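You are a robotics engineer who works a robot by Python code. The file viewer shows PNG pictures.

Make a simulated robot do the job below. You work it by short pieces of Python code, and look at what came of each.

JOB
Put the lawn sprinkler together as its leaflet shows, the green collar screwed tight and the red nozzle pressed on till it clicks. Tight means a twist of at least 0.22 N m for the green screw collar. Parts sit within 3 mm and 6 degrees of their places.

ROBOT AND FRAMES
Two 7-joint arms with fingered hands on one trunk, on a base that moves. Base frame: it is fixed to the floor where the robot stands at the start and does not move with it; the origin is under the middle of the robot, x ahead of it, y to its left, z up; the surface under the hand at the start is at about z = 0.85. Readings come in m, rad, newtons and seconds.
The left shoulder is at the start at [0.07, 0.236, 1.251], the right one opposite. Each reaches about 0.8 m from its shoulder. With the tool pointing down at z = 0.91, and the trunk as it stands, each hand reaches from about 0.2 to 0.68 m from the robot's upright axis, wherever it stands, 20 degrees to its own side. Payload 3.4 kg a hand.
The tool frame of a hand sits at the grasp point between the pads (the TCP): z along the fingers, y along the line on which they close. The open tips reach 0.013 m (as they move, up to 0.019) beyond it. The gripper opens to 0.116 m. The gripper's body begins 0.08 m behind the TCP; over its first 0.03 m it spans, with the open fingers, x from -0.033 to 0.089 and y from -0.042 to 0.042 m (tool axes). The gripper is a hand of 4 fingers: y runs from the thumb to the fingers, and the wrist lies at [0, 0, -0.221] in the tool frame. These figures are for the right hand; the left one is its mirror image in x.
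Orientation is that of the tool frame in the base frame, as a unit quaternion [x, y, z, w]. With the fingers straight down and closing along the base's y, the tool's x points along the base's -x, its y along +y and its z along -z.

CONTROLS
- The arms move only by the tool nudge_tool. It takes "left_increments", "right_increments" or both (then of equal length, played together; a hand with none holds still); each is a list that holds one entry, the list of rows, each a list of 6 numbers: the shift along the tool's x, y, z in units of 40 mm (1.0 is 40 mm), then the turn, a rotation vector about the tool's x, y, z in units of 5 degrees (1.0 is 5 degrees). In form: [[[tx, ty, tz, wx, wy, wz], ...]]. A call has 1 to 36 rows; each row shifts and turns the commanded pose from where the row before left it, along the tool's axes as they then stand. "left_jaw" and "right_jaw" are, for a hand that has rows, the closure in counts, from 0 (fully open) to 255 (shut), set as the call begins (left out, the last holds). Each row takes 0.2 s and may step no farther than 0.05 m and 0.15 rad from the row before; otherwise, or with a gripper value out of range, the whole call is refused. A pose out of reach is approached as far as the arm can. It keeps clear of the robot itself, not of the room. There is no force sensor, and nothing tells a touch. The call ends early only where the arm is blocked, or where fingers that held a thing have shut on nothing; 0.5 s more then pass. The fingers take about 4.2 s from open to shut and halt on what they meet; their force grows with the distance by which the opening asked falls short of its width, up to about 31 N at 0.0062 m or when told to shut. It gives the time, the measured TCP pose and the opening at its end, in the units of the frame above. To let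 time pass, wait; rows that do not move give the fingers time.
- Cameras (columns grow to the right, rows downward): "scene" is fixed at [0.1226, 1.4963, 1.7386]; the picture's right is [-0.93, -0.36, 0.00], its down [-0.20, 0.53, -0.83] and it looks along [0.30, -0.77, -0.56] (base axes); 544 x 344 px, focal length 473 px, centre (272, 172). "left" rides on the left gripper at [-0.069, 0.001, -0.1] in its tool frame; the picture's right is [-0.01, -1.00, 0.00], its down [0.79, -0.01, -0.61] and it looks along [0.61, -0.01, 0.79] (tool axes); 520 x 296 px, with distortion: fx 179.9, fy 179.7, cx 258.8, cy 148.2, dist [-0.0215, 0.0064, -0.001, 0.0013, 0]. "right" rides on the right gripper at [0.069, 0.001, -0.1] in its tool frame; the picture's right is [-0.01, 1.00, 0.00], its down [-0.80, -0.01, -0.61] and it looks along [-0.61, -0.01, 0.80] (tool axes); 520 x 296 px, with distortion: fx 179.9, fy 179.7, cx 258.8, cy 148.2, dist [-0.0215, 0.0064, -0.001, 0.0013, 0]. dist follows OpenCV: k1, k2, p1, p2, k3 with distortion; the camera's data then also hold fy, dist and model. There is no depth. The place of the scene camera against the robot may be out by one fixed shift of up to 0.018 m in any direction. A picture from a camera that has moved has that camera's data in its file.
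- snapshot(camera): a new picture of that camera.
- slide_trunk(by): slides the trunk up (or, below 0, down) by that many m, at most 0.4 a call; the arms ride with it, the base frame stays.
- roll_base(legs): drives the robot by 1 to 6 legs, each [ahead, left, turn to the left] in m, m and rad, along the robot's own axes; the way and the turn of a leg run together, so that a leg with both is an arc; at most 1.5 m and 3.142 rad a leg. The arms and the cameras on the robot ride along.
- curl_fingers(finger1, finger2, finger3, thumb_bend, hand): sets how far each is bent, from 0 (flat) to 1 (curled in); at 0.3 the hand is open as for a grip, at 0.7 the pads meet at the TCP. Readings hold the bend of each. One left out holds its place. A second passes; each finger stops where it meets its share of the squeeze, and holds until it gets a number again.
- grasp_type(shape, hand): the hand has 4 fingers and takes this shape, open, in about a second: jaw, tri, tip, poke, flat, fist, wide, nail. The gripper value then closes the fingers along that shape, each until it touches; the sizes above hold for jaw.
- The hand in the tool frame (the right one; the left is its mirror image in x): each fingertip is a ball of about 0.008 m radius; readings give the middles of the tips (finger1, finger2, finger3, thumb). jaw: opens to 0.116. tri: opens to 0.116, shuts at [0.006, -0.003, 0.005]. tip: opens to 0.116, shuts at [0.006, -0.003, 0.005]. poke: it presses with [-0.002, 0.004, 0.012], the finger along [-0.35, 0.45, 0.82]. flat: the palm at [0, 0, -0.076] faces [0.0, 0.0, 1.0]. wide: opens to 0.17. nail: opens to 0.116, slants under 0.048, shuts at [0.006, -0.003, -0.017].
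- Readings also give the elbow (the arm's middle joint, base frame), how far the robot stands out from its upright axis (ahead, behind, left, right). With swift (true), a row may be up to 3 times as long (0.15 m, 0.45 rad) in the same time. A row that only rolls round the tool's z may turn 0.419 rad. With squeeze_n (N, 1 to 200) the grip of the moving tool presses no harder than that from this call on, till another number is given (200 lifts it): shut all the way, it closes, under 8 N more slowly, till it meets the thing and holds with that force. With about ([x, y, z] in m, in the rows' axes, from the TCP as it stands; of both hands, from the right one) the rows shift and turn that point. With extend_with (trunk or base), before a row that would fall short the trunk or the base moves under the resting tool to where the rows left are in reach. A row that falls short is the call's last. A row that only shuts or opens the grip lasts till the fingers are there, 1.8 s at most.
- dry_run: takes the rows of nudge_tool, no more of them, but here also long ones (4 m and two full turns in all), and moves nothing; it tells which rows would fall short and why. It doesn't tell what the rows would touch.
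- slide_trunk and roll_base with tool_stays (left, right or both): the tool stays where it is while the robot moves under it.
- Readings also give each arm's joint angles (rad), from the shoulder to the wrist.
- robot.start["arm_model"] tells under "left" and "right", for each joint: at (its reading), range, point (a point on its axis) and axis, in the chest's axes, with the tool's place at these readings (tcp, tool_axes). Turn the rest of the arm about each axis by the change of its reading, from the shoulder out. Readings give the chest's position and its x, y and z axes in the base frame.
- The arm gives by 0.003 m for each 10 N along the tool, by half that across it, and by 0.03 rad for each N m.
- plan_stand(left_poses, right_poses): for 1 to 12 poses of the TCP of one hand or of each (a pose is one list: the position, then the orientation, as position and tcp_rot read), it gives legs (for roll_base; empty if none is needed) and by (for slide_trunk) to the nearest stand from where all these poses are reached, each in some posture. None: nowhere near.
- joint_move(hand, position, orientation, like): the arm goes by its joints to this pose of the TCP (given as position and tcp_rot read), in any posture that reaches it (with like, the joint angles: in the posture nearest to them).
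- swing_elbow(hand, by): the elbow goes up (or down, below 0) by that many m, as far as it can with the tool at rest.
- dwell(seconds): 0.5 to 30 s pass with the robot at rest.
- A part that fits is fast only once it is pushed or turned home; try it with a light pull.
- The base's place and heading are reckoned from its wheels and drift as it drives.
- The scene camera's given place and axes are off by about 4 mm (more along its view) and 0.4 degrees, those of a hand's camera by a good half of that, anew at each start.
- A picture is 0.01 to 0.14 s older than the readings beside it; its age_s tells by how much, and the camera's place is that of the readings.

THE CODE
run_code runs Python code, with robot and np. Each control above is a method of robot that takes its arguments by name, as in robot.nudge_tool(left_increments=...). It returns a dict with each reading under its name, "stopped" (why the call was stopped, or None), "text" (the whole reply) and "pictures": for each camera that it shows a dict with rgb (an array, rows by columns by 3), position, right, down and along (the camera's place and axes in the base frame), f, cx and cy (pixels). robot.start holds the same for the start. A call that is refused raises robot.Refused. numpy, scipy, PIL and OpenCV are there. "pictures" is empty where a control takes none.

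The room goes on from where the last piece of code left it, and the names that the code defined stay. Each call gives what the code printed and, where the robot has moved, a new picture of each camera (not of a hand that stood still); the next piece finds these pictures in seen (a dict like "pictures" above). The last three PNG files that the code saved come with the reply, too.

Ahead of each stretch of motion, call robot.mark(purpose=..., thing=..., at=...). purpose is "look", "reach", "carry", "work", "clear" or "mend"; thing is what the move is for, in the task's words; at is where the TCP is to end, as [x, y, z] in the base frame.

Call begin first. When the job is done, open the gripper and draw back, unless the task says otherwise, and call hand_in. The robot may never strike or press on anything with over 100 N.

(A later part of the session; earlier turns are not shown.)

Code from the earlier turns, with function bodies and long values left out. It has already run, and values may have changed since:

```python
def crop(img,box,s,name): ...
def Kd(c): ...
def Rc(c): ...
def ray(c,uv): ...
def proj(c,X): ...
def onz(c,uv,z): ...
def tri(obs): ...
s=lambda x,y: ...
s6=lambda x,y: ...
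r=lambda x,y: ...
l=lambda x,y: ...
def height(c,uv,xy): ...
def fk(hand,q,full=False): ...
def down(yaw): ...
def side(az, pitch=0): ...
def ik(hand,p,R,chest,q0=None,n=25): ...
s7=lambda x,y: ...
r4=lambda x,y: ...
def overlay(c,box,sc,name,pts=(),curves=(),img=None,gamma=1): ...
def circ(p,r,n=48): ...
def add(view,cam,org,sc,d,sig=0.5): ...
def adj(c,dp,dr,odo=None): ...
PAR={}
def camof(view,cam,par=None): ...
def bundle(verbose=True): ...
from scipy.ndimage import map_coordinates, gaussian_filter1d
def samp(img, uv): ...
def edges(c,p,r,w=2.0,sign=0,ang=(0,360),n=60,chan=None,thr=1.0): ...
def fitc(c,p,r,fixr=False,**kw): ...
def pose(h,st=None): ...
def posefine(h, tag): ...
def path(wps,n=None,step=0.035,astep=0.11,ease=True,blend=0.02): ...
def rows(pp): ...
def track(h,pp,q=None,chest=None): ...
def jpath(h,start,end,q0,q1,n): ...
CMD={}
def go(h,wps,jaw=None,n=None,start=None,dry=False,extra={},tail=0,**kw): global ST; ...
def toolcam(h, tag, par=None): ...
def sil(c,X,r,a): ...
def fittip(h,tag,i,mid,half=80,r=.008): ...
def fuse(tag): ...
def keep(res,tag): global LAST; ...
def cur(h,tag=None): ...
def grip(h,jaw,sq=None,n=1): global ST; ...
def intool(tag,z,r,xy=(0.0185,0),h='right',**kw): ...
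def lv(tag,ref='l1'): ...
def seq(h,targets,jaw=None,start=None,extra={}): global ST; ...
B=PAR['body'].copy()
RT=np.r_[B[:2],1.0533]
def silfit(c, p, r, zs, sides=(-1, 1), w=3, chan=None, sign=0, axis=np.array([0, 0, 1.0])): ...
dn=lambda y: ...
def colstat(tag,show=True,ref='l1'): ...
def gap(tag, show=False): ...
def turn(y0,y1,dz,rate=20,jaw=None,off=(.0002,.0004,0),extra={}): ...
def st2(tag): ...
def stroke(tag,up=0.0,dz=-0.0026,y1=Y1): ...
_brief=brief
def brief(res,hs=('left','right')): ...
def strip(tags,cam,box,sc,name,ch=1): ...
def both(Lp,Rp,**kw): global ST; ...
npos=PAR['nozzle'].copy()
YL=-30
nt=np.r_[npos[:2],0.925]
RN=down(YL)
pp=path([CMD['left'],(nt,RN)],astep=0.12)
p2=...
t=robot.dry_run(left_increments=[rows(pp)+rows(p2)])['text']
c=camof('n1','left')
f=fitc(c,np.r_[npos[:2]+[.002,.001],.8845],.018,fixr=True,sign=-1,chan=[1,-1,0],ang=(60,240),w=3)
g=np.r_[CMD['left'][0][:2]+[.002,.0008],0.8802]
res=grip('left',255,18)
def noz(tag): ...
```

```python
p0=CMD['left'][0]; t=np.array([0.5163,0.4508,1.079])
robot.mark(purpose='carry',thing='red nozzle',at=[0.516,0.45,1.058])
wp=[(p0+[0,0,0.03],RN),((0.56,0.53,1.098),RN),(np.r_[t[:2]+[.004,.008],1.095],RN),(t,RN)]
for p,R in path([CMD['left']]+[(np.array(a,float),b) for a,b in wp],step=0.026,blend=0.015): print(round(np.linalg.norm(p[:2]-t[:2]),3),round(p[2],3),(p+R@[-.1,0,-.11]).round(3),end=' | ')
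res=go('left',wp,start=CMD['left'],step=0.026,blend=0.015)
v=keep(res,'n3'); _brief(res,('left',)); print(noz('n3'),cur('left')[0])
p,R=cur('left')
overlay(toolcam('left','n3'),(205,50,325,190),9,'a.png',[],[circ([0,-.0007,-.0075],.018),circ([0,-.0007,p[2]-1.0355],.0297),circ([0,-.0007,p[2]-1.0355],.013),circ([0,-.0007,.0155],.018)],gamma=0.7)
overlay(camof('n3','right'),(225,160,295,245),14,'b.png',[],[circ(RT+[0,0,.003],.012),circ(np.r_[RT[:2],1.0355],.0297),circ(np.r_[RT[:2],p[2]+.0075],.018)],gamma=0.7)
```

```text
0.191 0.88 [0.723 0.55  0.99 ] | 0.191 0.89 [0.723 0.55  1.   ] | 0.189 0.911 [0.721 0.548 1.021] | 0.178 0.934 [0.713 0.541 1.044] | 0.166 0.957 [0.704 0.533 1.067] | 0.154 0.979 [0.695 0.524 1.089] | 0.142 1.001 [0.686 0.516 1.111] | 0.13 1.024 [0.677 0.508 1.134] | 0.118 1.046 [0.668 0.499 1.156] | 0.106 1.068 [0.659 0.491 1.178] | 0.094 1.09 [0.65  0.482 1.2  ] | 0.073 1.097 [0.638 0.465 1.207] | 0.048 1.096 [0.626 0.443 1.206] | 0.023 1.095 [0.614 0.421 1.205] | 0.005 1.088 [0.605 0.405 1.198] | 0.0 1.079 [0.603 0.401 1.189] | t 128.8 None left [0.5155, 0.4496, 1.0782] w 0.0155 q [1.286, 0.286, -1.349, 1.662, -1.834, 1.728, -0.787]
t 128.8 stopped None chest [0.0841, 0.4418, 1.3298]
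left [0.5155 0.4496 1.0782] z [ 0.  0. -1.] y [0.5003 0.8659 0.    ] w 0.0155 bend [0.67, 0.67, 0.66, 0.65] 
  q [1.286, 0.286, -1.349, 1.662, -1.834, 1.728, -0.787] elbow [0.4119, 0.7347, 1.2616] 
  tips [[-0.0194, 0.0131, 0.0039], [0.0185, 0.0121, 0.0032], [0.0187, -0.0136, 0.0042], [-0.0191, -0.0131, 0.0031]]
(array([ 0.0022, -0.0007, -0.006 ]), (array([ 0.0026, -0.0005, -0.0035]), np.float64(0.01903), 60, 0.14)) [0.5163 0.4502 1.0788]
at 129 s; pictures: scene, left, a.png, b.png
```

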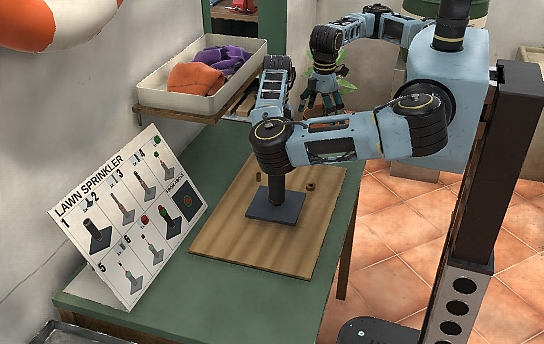

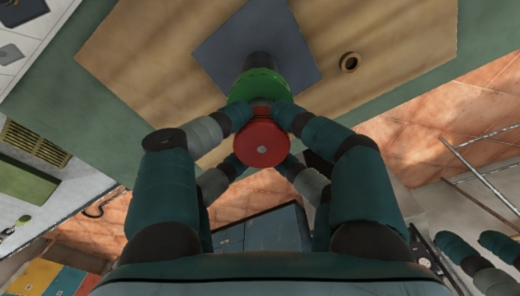

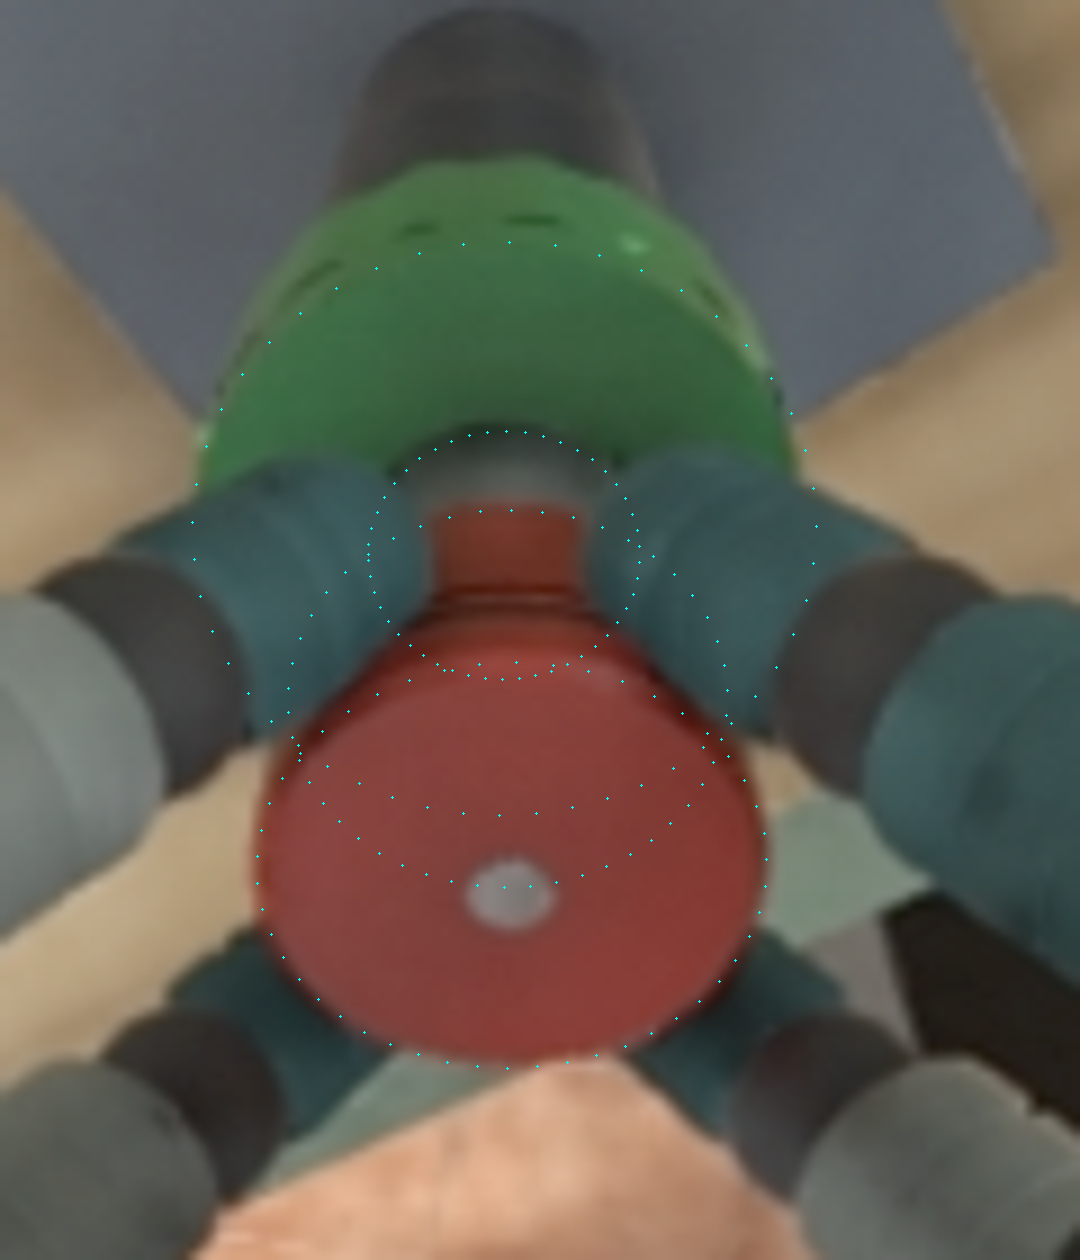

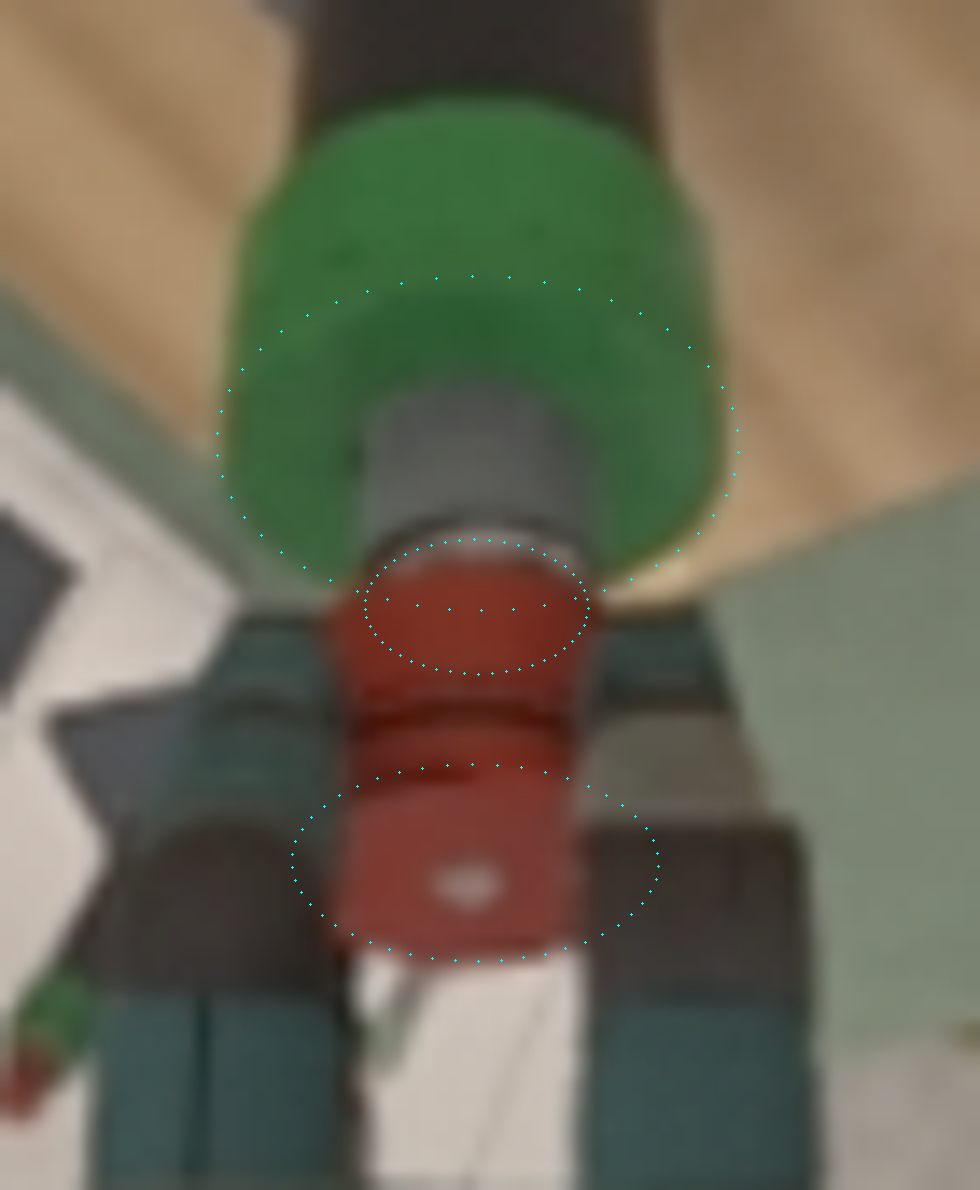

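```python
t=CMD['left'][0]+RN@[0.0005,0.0007,0]
res=seq('left',[(t+[0,0,-d],RN) for d in(.002,.005,.008,.011,.013,.0145)])
def nst(tag,show=True):
    p,R=cur('left',tag); print('tcp',p,'cmd',CMD['left'][0],'tilt',R[:,2],'in hand',noz(tag)[0],ST['left_fingertips'])
    c=camof(tag,'right'); I=c['rgb'].astype(float)
    zs=np.arange(1.055,1.095,.0001); pr=np.mean([samp(c['rgb'],proj(c,np.c_[0*zs+RT[0]+dx*.866,0*zs+RT[1]-dx*.5,zs])) for dx in(0,.0007,.0014)],0)
    red=gaussian_filter1d(pr[:,0]-pr[:,1],40); gch=gaussian_filter1d(pr[:,1],8)-gaussian_filter1d(pr[:,1],40); 
    z2=np.arange(1.0,1.015,.0001); d=np.r_[c['position'][:2]-RT[:2],0]; d/=np.linalg.norm(d); q=samp(c['rgb'],proj(c,np.r_[RT[:2],0]+.0297*d+z2[:,None]*[0,0,1]))
    ze=z2[gaussian_filter1d(np.gradient(q[:,1]-q[:,0]),5).argmax()]; zsq=zs[np.where(red>15,gch,-99).argmax()]
    print('screw z %.4f collar edge %.4f diff %.4f'%(zsq,ze,zsq-ze))
    if show:
        overlay(toolcam('left',tag),(195,60,335,200),6,'a.png',gamma=0.7); overlay(c,(225,160,295,245),11,'b.png',gamma=0.7)
nst('n3',False); v=keep(res,'n4'); nst('n4')
```

```text
t 130.7 None left [0.5162, 0.4511, 1.0656] w 0.0155 q [1.269, 0.293, -1.367, 1.655, -1.852, 1.703, -0.798]
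tcp [0.5163 0.4502 1.0788] cmd [0.5162 0.4517 1.0645] tilt [-0.0007  0.0001 -1.    ] in hand [ 0.0022 -0.0007 -0.006 ] [[-0.0194, 0.0131, 0.0039], [0.0194, 0.0128, 0.0038], [0.0187, -0.0134, 0.003], [-0.0191, -0.0131, 0.0031]]
screw z 1.0883 collar edge 1.0078 diff 0.0805
tcp [0.516  0.4506 1.0663] cmd [0.5162 0.4517 1.0645] tilt [-0.0022 -0.0014 -1.    ] in hand [ 0.0023 -0.0003 -0.006 ] [[-0.0194, 0.0131, 0.0039], [0.0194, 0.0128, 0.0038], [0.0187, -0.0134, 0.003], [-0.0191, -0.0131, 0.0031]]
screw z 1.0755 collar edge 1.0066 diff 0.0689
at 131 s; pictures: scene, left, a.png, b.png
```

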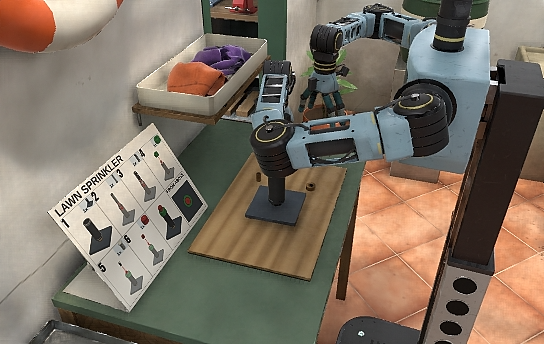

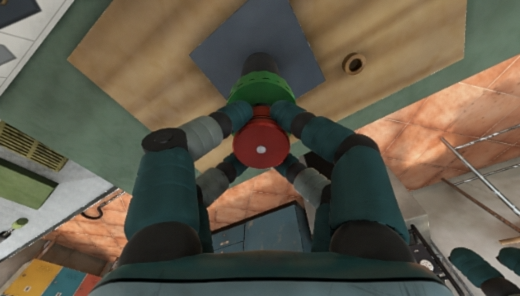

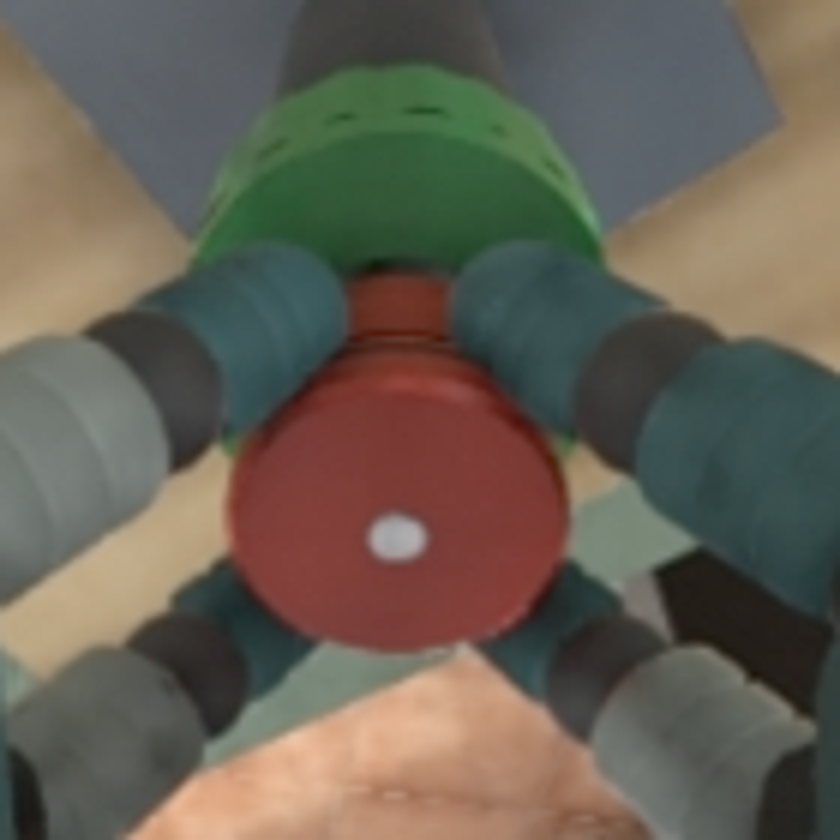

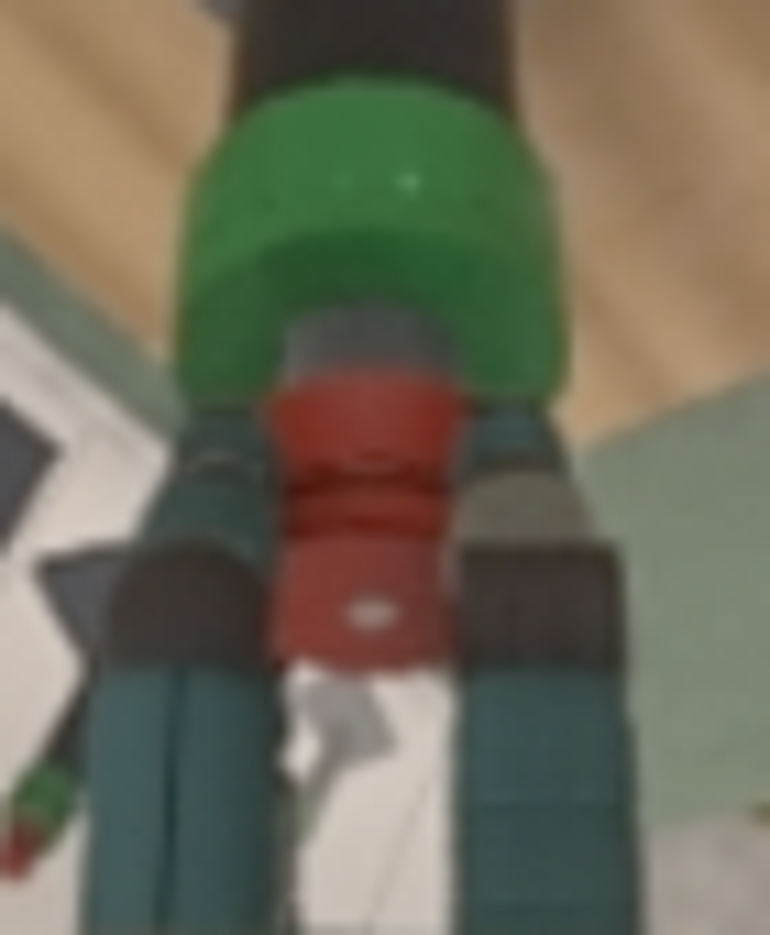

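```python
robot.mark(purpose='work',thing='red nozzle',at=[0.516,0.4507,1.058])
t=CMD['left'][0]+[0,-0.0003,0]
res=seq('left',[(t+[0,0,-d],RN) for d in(.002,.0045,.007,.009,.010)])
v=keep(res,'n5'); nst('n5')
```

```text
t 132.3 None left [0.5159, 0.4505, 1.0575] w 0.0156 q [1.257, 0.293, -1.377, 1.649, -1.864, 1.688, -0.799]
tcp [0.516  0.4505 1.0581] cmd [0.5162 0.4514 1.0545] tilt [-0.0014 -0.0025 -1.    ] in hand [ 0.0025 -0.0005 -0.006 ] [[-0.0194, 0.0131, 0.0039], [0.0194, 0.0128, 0.0038], [0.0187, -0.0134, 0.003], [-0.0191, -0.0131, 0.0031]]
screw z 1.0796 collar edge 1.0067 diff 0.0729
at 132 s; pictures: scene, left, a.png, b.png
```

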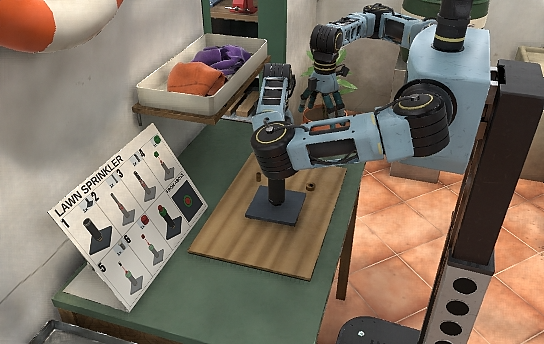

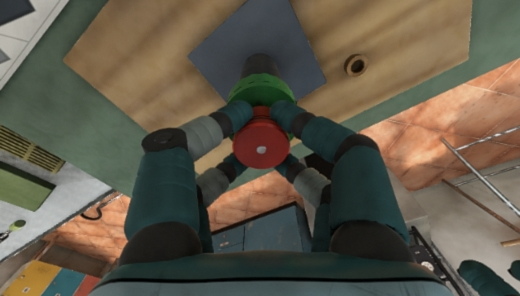

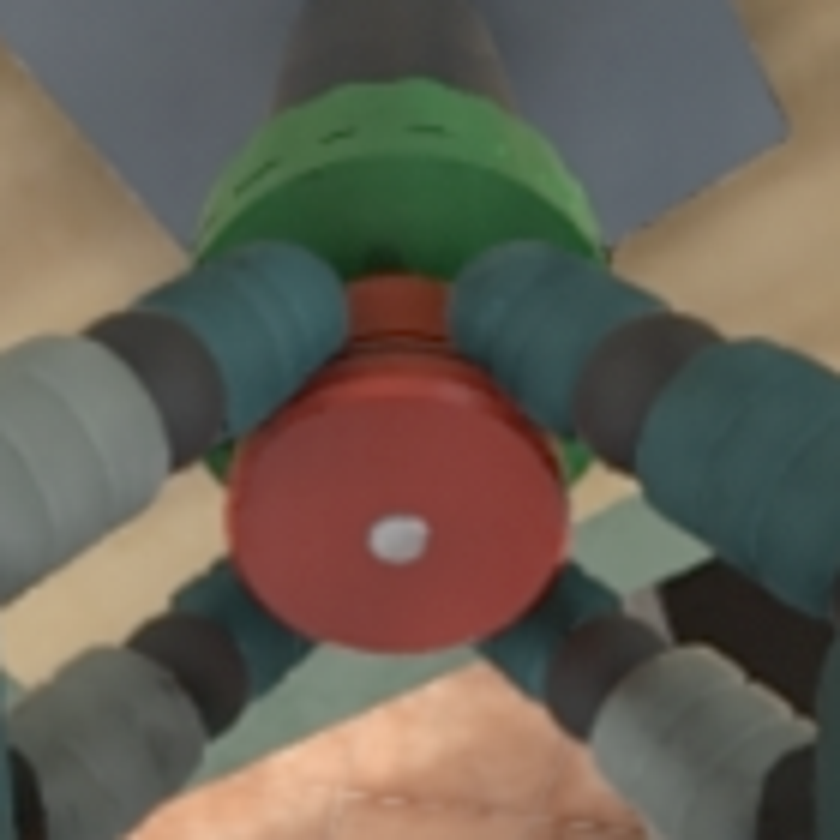

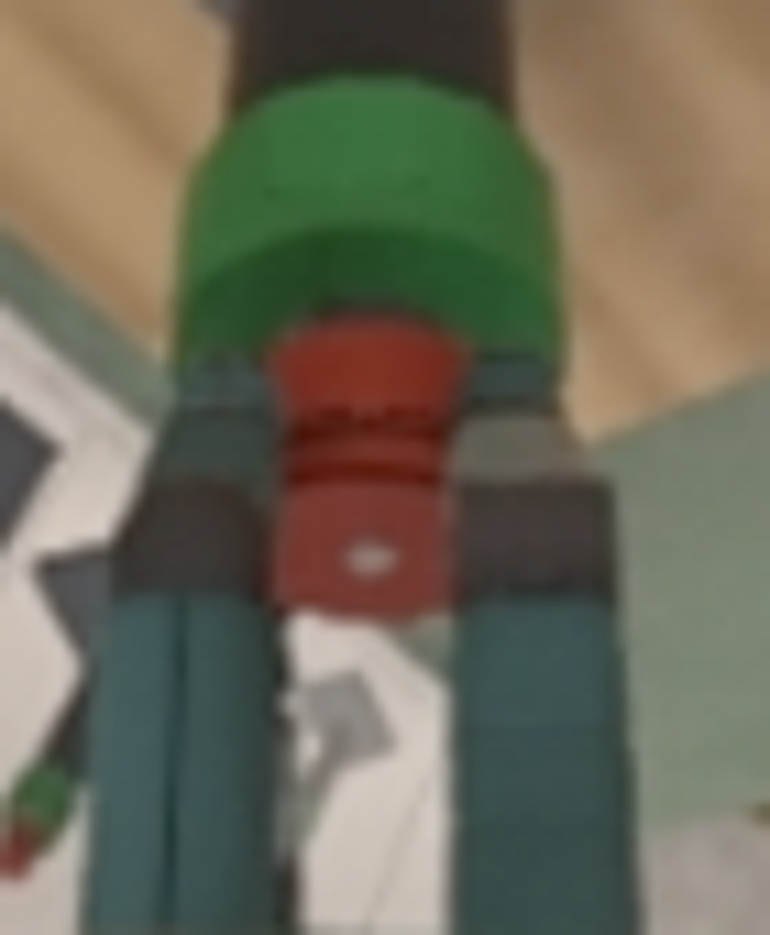

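```python
t=CMD['left'][0].copy()
res=seq('left',[(t+[0,0,-d],RN) for d in(.002,.004,.006,.007)])
v=keep(res,'n6'); nst('n6')
def nz(tag):
    c=camof(tag,'right'); I=c['rgb'].astype(float); col=I[:,256:261].mean(1); rr=np.arange(150,240,.05)
    f=lambda a:np.interp(rr,np.arange(296)+.5,a)
    rg=f(col[:,0]-col[:,1]); g=gaussian_filter1d(np.gradient(rg),12)
    ce=rr[np.where(rr<172,-g*(rr>160),-9).argmax()]; nb=rr[np.where((rr>186)&(rr<203),g,-9).argmax()]; nt_=rr[np.where(rr>208,-g*(rr>nb+24.5),-9).argmax()]
    d=np.r_[c['position'][:2]-RT[:2]]; d/=np.linalg.norm(d)
    zc=height(c,(258.5,ce),RT[:2]+.0297*d)[2]; zb=height(c,(258.5,nb),RT[:2]+.018*d)[2]; zt=height(c,(258.5,nt_),RT[:2]-.0175*d)[2]
    print(tag,'collar edge %.4f nozzle bottom %.4f top %.4f | top-edge %.4f'%(zc,zb,zt,zt-zc))
for t_ in('n3','n4','n5','n6'): nz(t_)
```

```text
t 133.5 None left [0.5162, 0.4504, 1.057] w 0.0169 q [1.255, 0.291, -1.381, 1.646, -1.869, 1.682, -0.803]
tcp [0.5159 0.4503 1.0566] cmd [0.5162 0.4514 1.0475] tilt [ 0.0016 -0.0018 -1.    ] in hand [ 0.0032 -0.0008 -0.006 ] [[-0.0197, 0.0129, 0.0031], [0.019, 0.0121, 0.0026], [0.0187, -0.0134, 0.003], [-0.0197, -0.0115, 0.0034]]
screw z 1.0793 collar edge 1.0066 diff 0.0727
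n3 collar edge 1.0083 nozzle bottom 1.0634 top 1.0867 | top-edge 0.0784
n4 collar edge 1.0068 nozzle bottom 1.0508 top 1.0741 | top-edge 0.0673
n5 collar edge 1.0069 nozzle bottom 1.0420 top 1.0660 | top-edge 0.0591
n6 collar edge 1.0069 nozzle bottom 1.0416 top 1.0660 | top-edge 0.0591
at 133 s; pictures: scene, a.png, b.png
```

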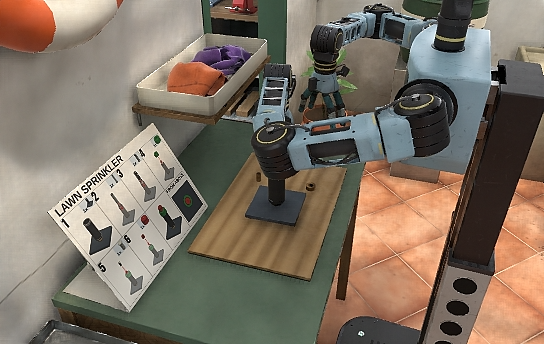

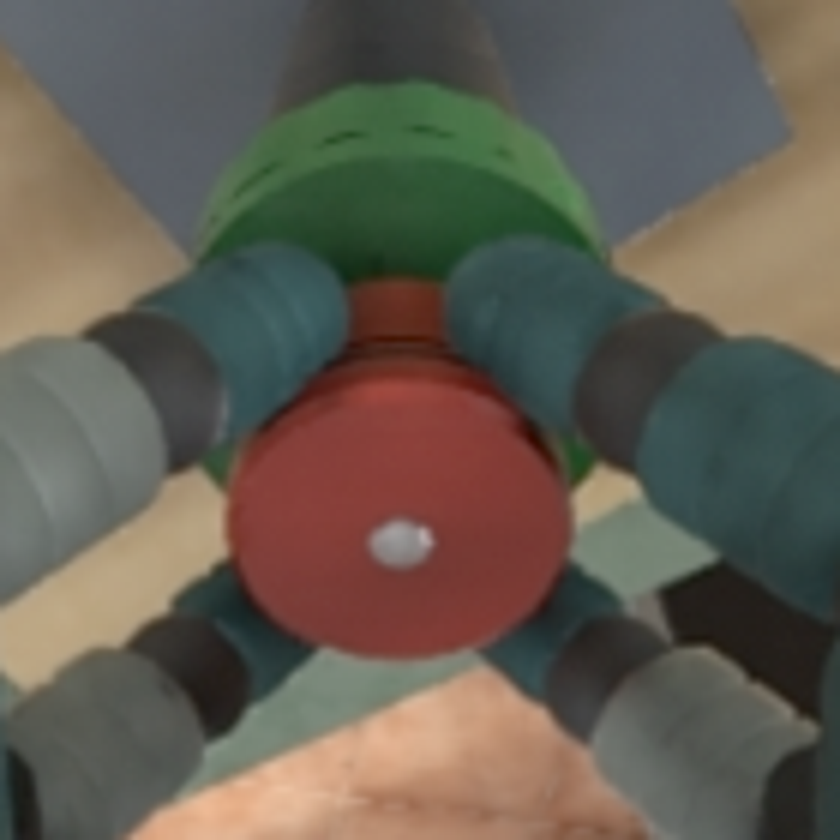

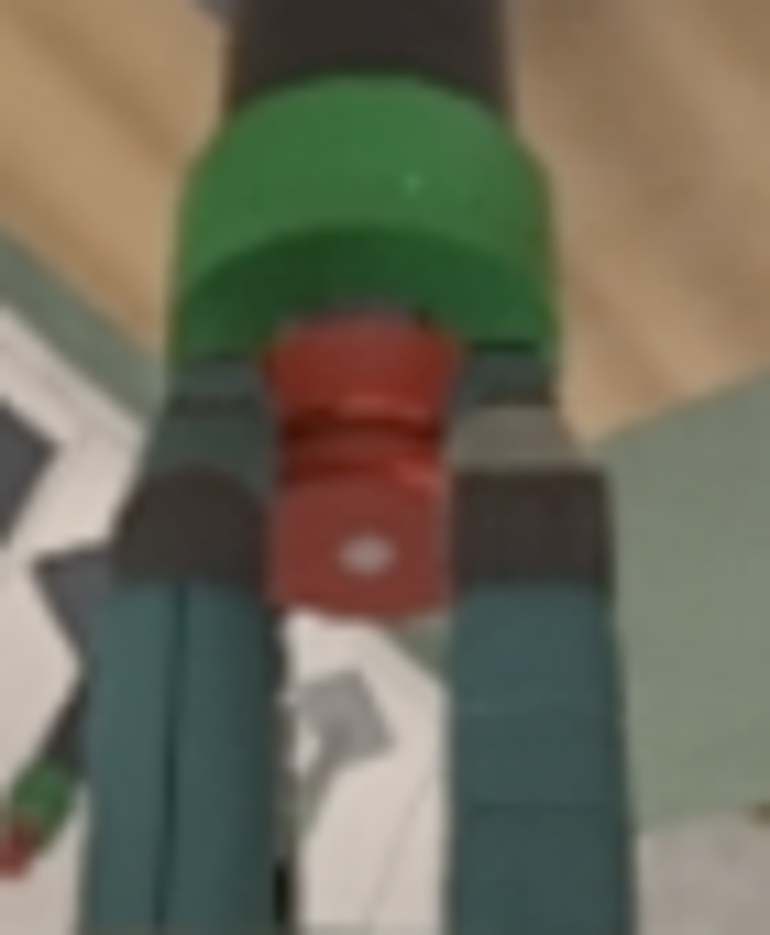

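```python
t=CMD['left'][0].copy()
res=seq('left',[((t[0],t[1],z),RN) for z in(1.051,1.055,1.058,1.0598)])
v=keep(res,'n7'); nst('n7'); nz('n7')
for t_ in('n3','n4','n5','n6','n7'):
    print(t_,intool(t_,cur('left',t_)[0][2]-1.0355,.0297,xy=(0,0),h='left',fixr=True,ang=(130,230),w=2))
```

```text
t 134.5 None left [0.516, 0.4517, 1.058] w 0.0168 q [1.26, 0.295, -1.379, 1.656, -1.862, 1.689, -0.796]
tcp [0.5162 0.4513 1.058 ] cmd [0.5162 0.4514 1.0598] tilt [-0.0021  0.0008 -1.    ] in hand [ 0.0025 -0.0008 -0.006 ] [[-0.0197, 0.0129, 0.0031], [0.019, 0.0121, 0.0026], [0.0187, -0.0134, 0.003], [-0.0197, -0.0115, 0.0034]]
screw z 1.0805 collar edge 1.0084 diff 0.0721
n7 collar edge 1.0084 nozzle bottom 1.0431 top 1.0670 | top-edge 0.0586
n3 (array([-0.001 ,  0.0013,  0.0433]), 0.0297, 48, 0.58)
n4 (array([-0.0001, -0.001 ,  0.0308]), 0.0297, 58, 0.07)
n5 (array([-0.0002, -0.0009,  0.0226]), 0.0297, 60, 0.07)
n6 (array([-0.0004, -0.001 ,  0.0211]), 0.0297, 60, 0.07)
n7 (array([-0.0004, -0.0011,  0.0225]), 0.0297, 60, 0.08)
at 135 s; pictures: scene, a.png, b.png
```

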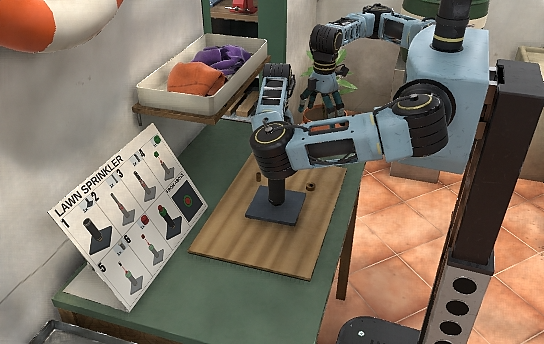

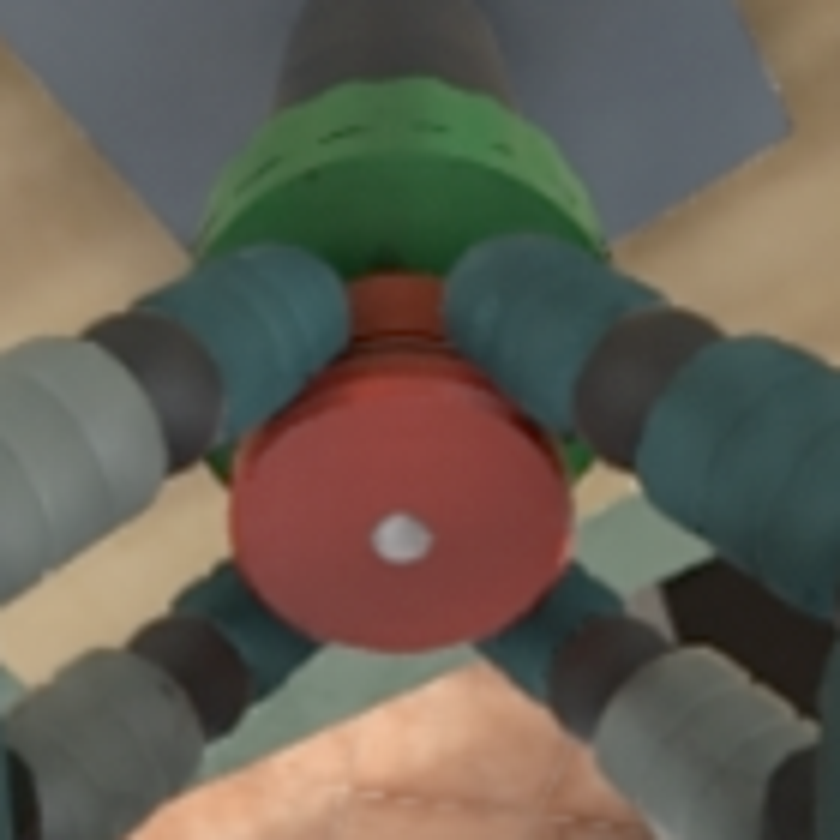

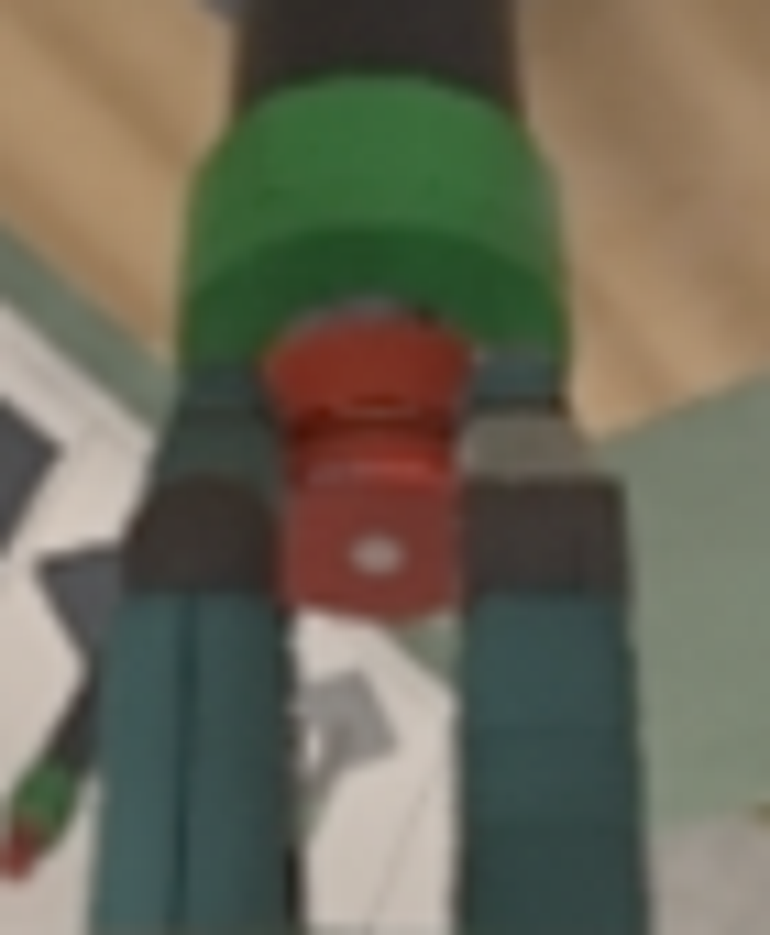

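```python
res=seq('left',[((t[0],t[1],z),RN) for z in(1.0607,1.0615)])
v=keep(res,'n8'); nst('n8'); nz('n8')
```

```text
t 135.3 None left [0.5157, 0.4519, 1.0585] w 0.017 q [1.26, 0.298, -1.377, 1.663, -1.861, 1.691, -0.794]
tcp [0.516  0.4515 1.0586] cmd [0.5162 0.4514 1.0615] tilt [-0.0018  0.0007 -1.    ] in hand [ 0.0022 -0.0008 -0.006 ] [[-0.0197, 0.0129, 0.0031], [0.019, 0.0121, 0.0026], [0.0187, -0.0134, 0.003], [-0.0197, -0.0115, 0.0034]]
screw z 1.0805 collar edge 1.0082 diff 0.0723
n8 collar edge 1.0070 nozzle bottom 1.0425 top 1.0666 | top-edge 0.0596
at 135 s; pictures: scene, a.png, b.png
```

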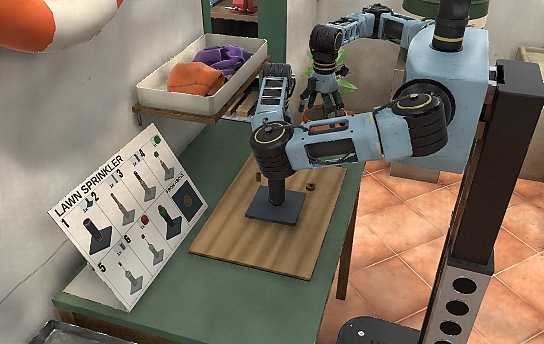

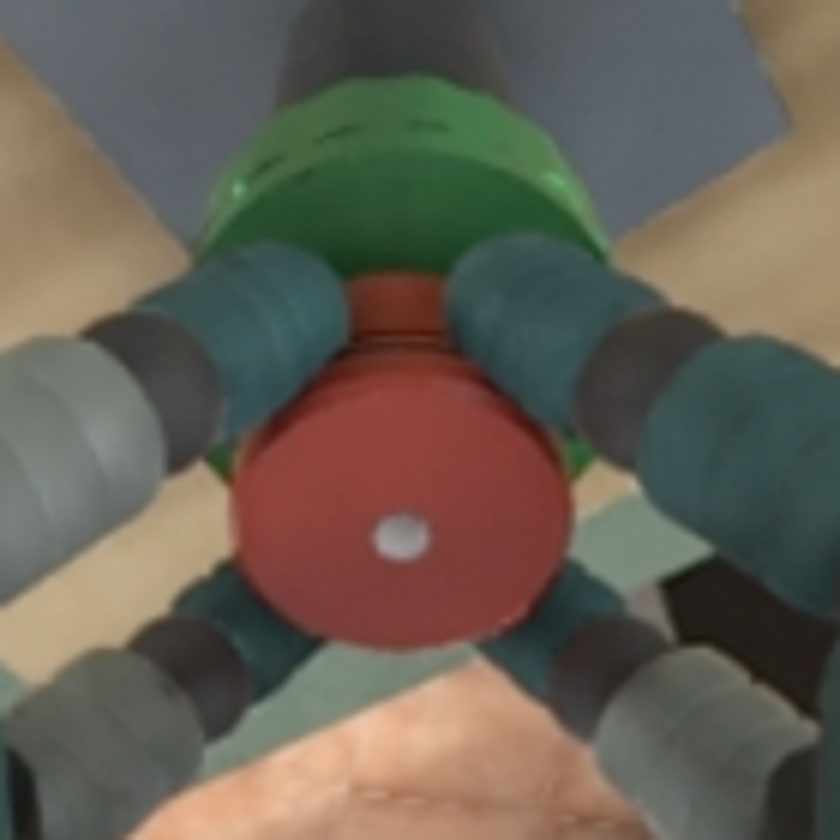

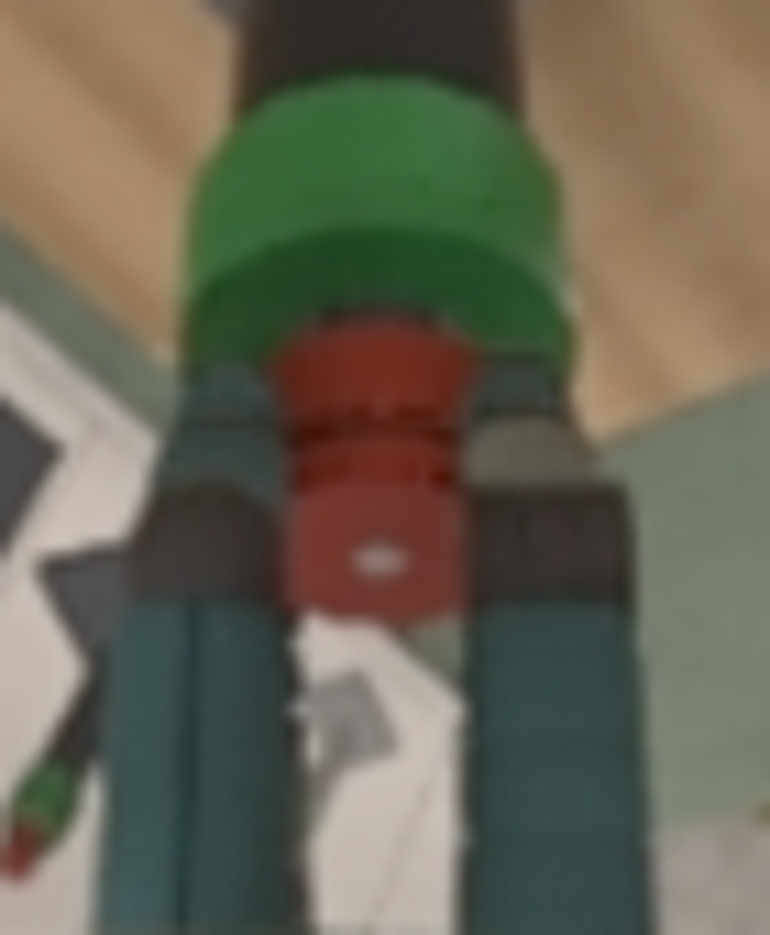

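```python
p0=CMD['left'][0].copy()
robot.mark(purpose='clear',thing='red nozzle',at=[0.50,0.62,1.14])
res=grip('left',160)
res=go('left',[(np.r_[p0[:2],1.115],RN),((0.50,0.62,1.14),RN)],start=CMD['left'],jaw=0,blend=0.015)
v=keep(res,'end'); nz('end')
c=camof('end','right')
overlay(c,(195,80,325,235),7,'a.png',[PAR[k] for k in('pl1','pl2','pl3')],[circ(np.r_[RT[:2],1.0655],.018)],gamma=0.8)
crop(v['scene']['rgb'],(185,120,355,290),6,'b.png')
```

```text
t 136.6 None left [0.5166, 0.4516, 1.0625] w 0.0439 q [1.264, 0.297, -1.374, 1.66, -1.857, 1.695, -0.794]
t 139.0 None left [0.5005, 0.6189, 1.1393] w 0.1157 q [1.349, 0.867, -1.227, 2.028, -1.627, 1.785, -0.981]
end collar edge 1.0086 nozzle bottom 1.0437 top 1.0682 | top-edge 0.0596
at 139 s; pictures: scene, left, a.png, b.png
```

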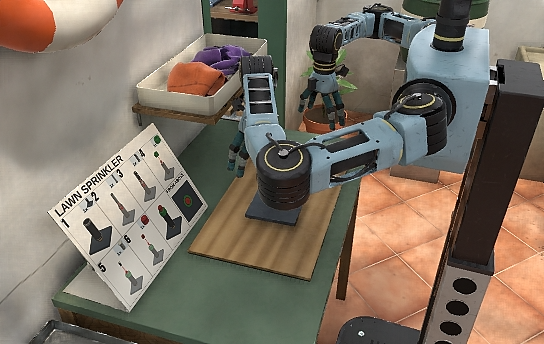

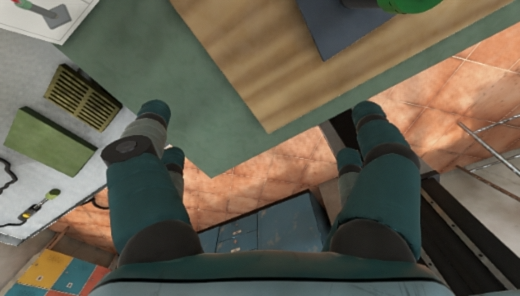

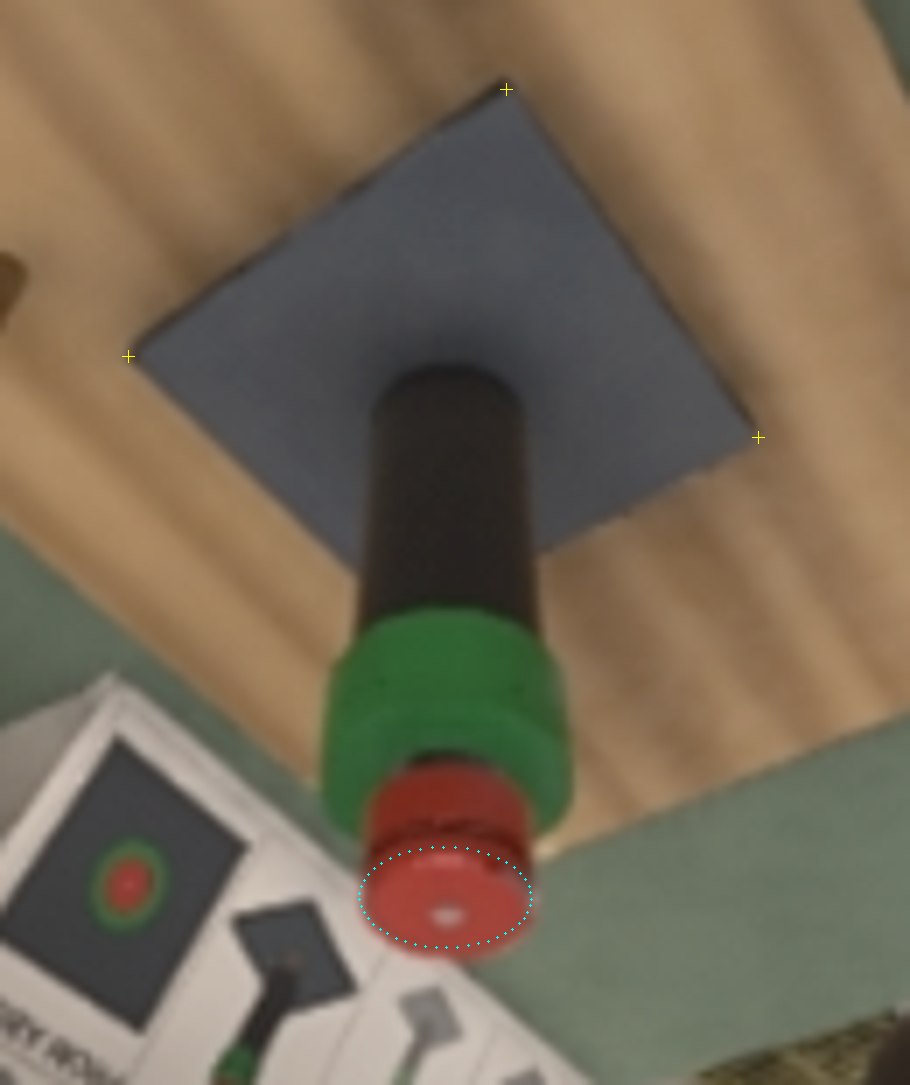

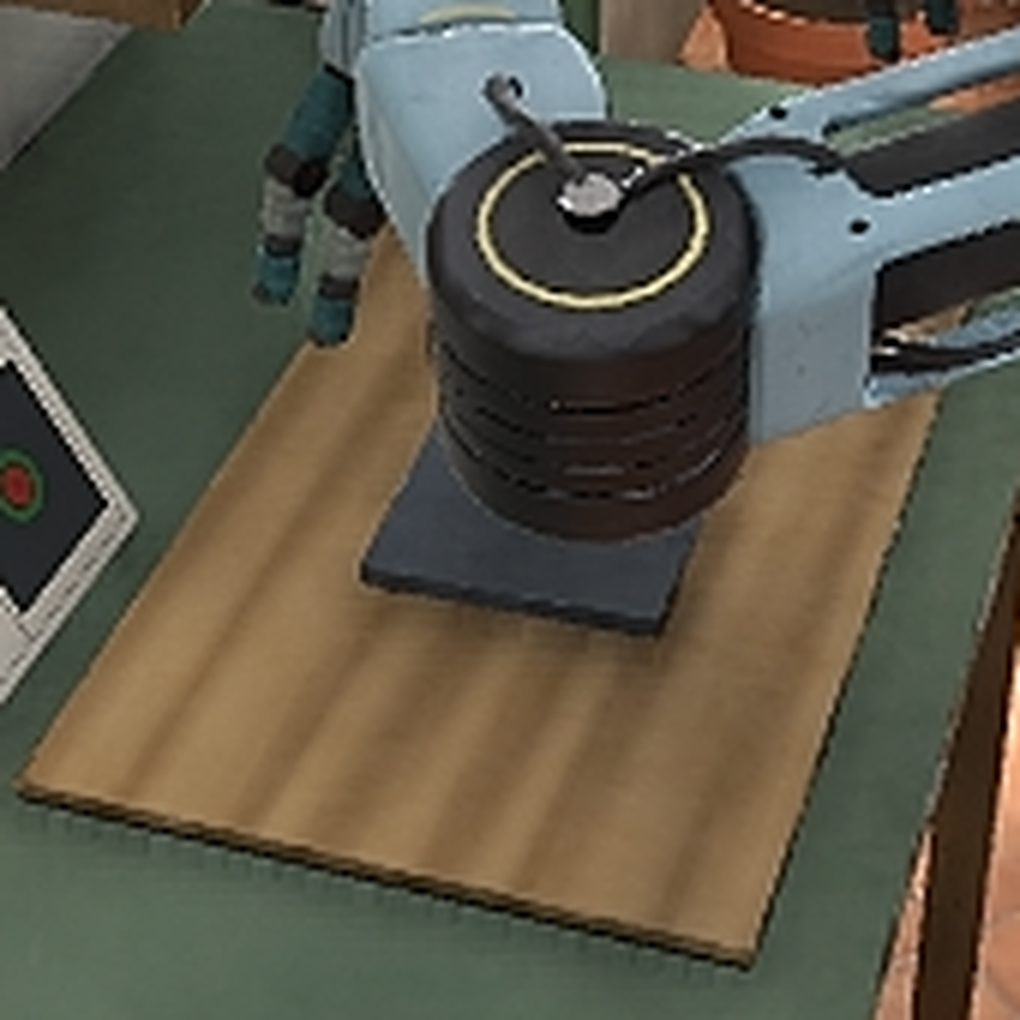

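Request:
hand_in()

```text
Handed in.
```

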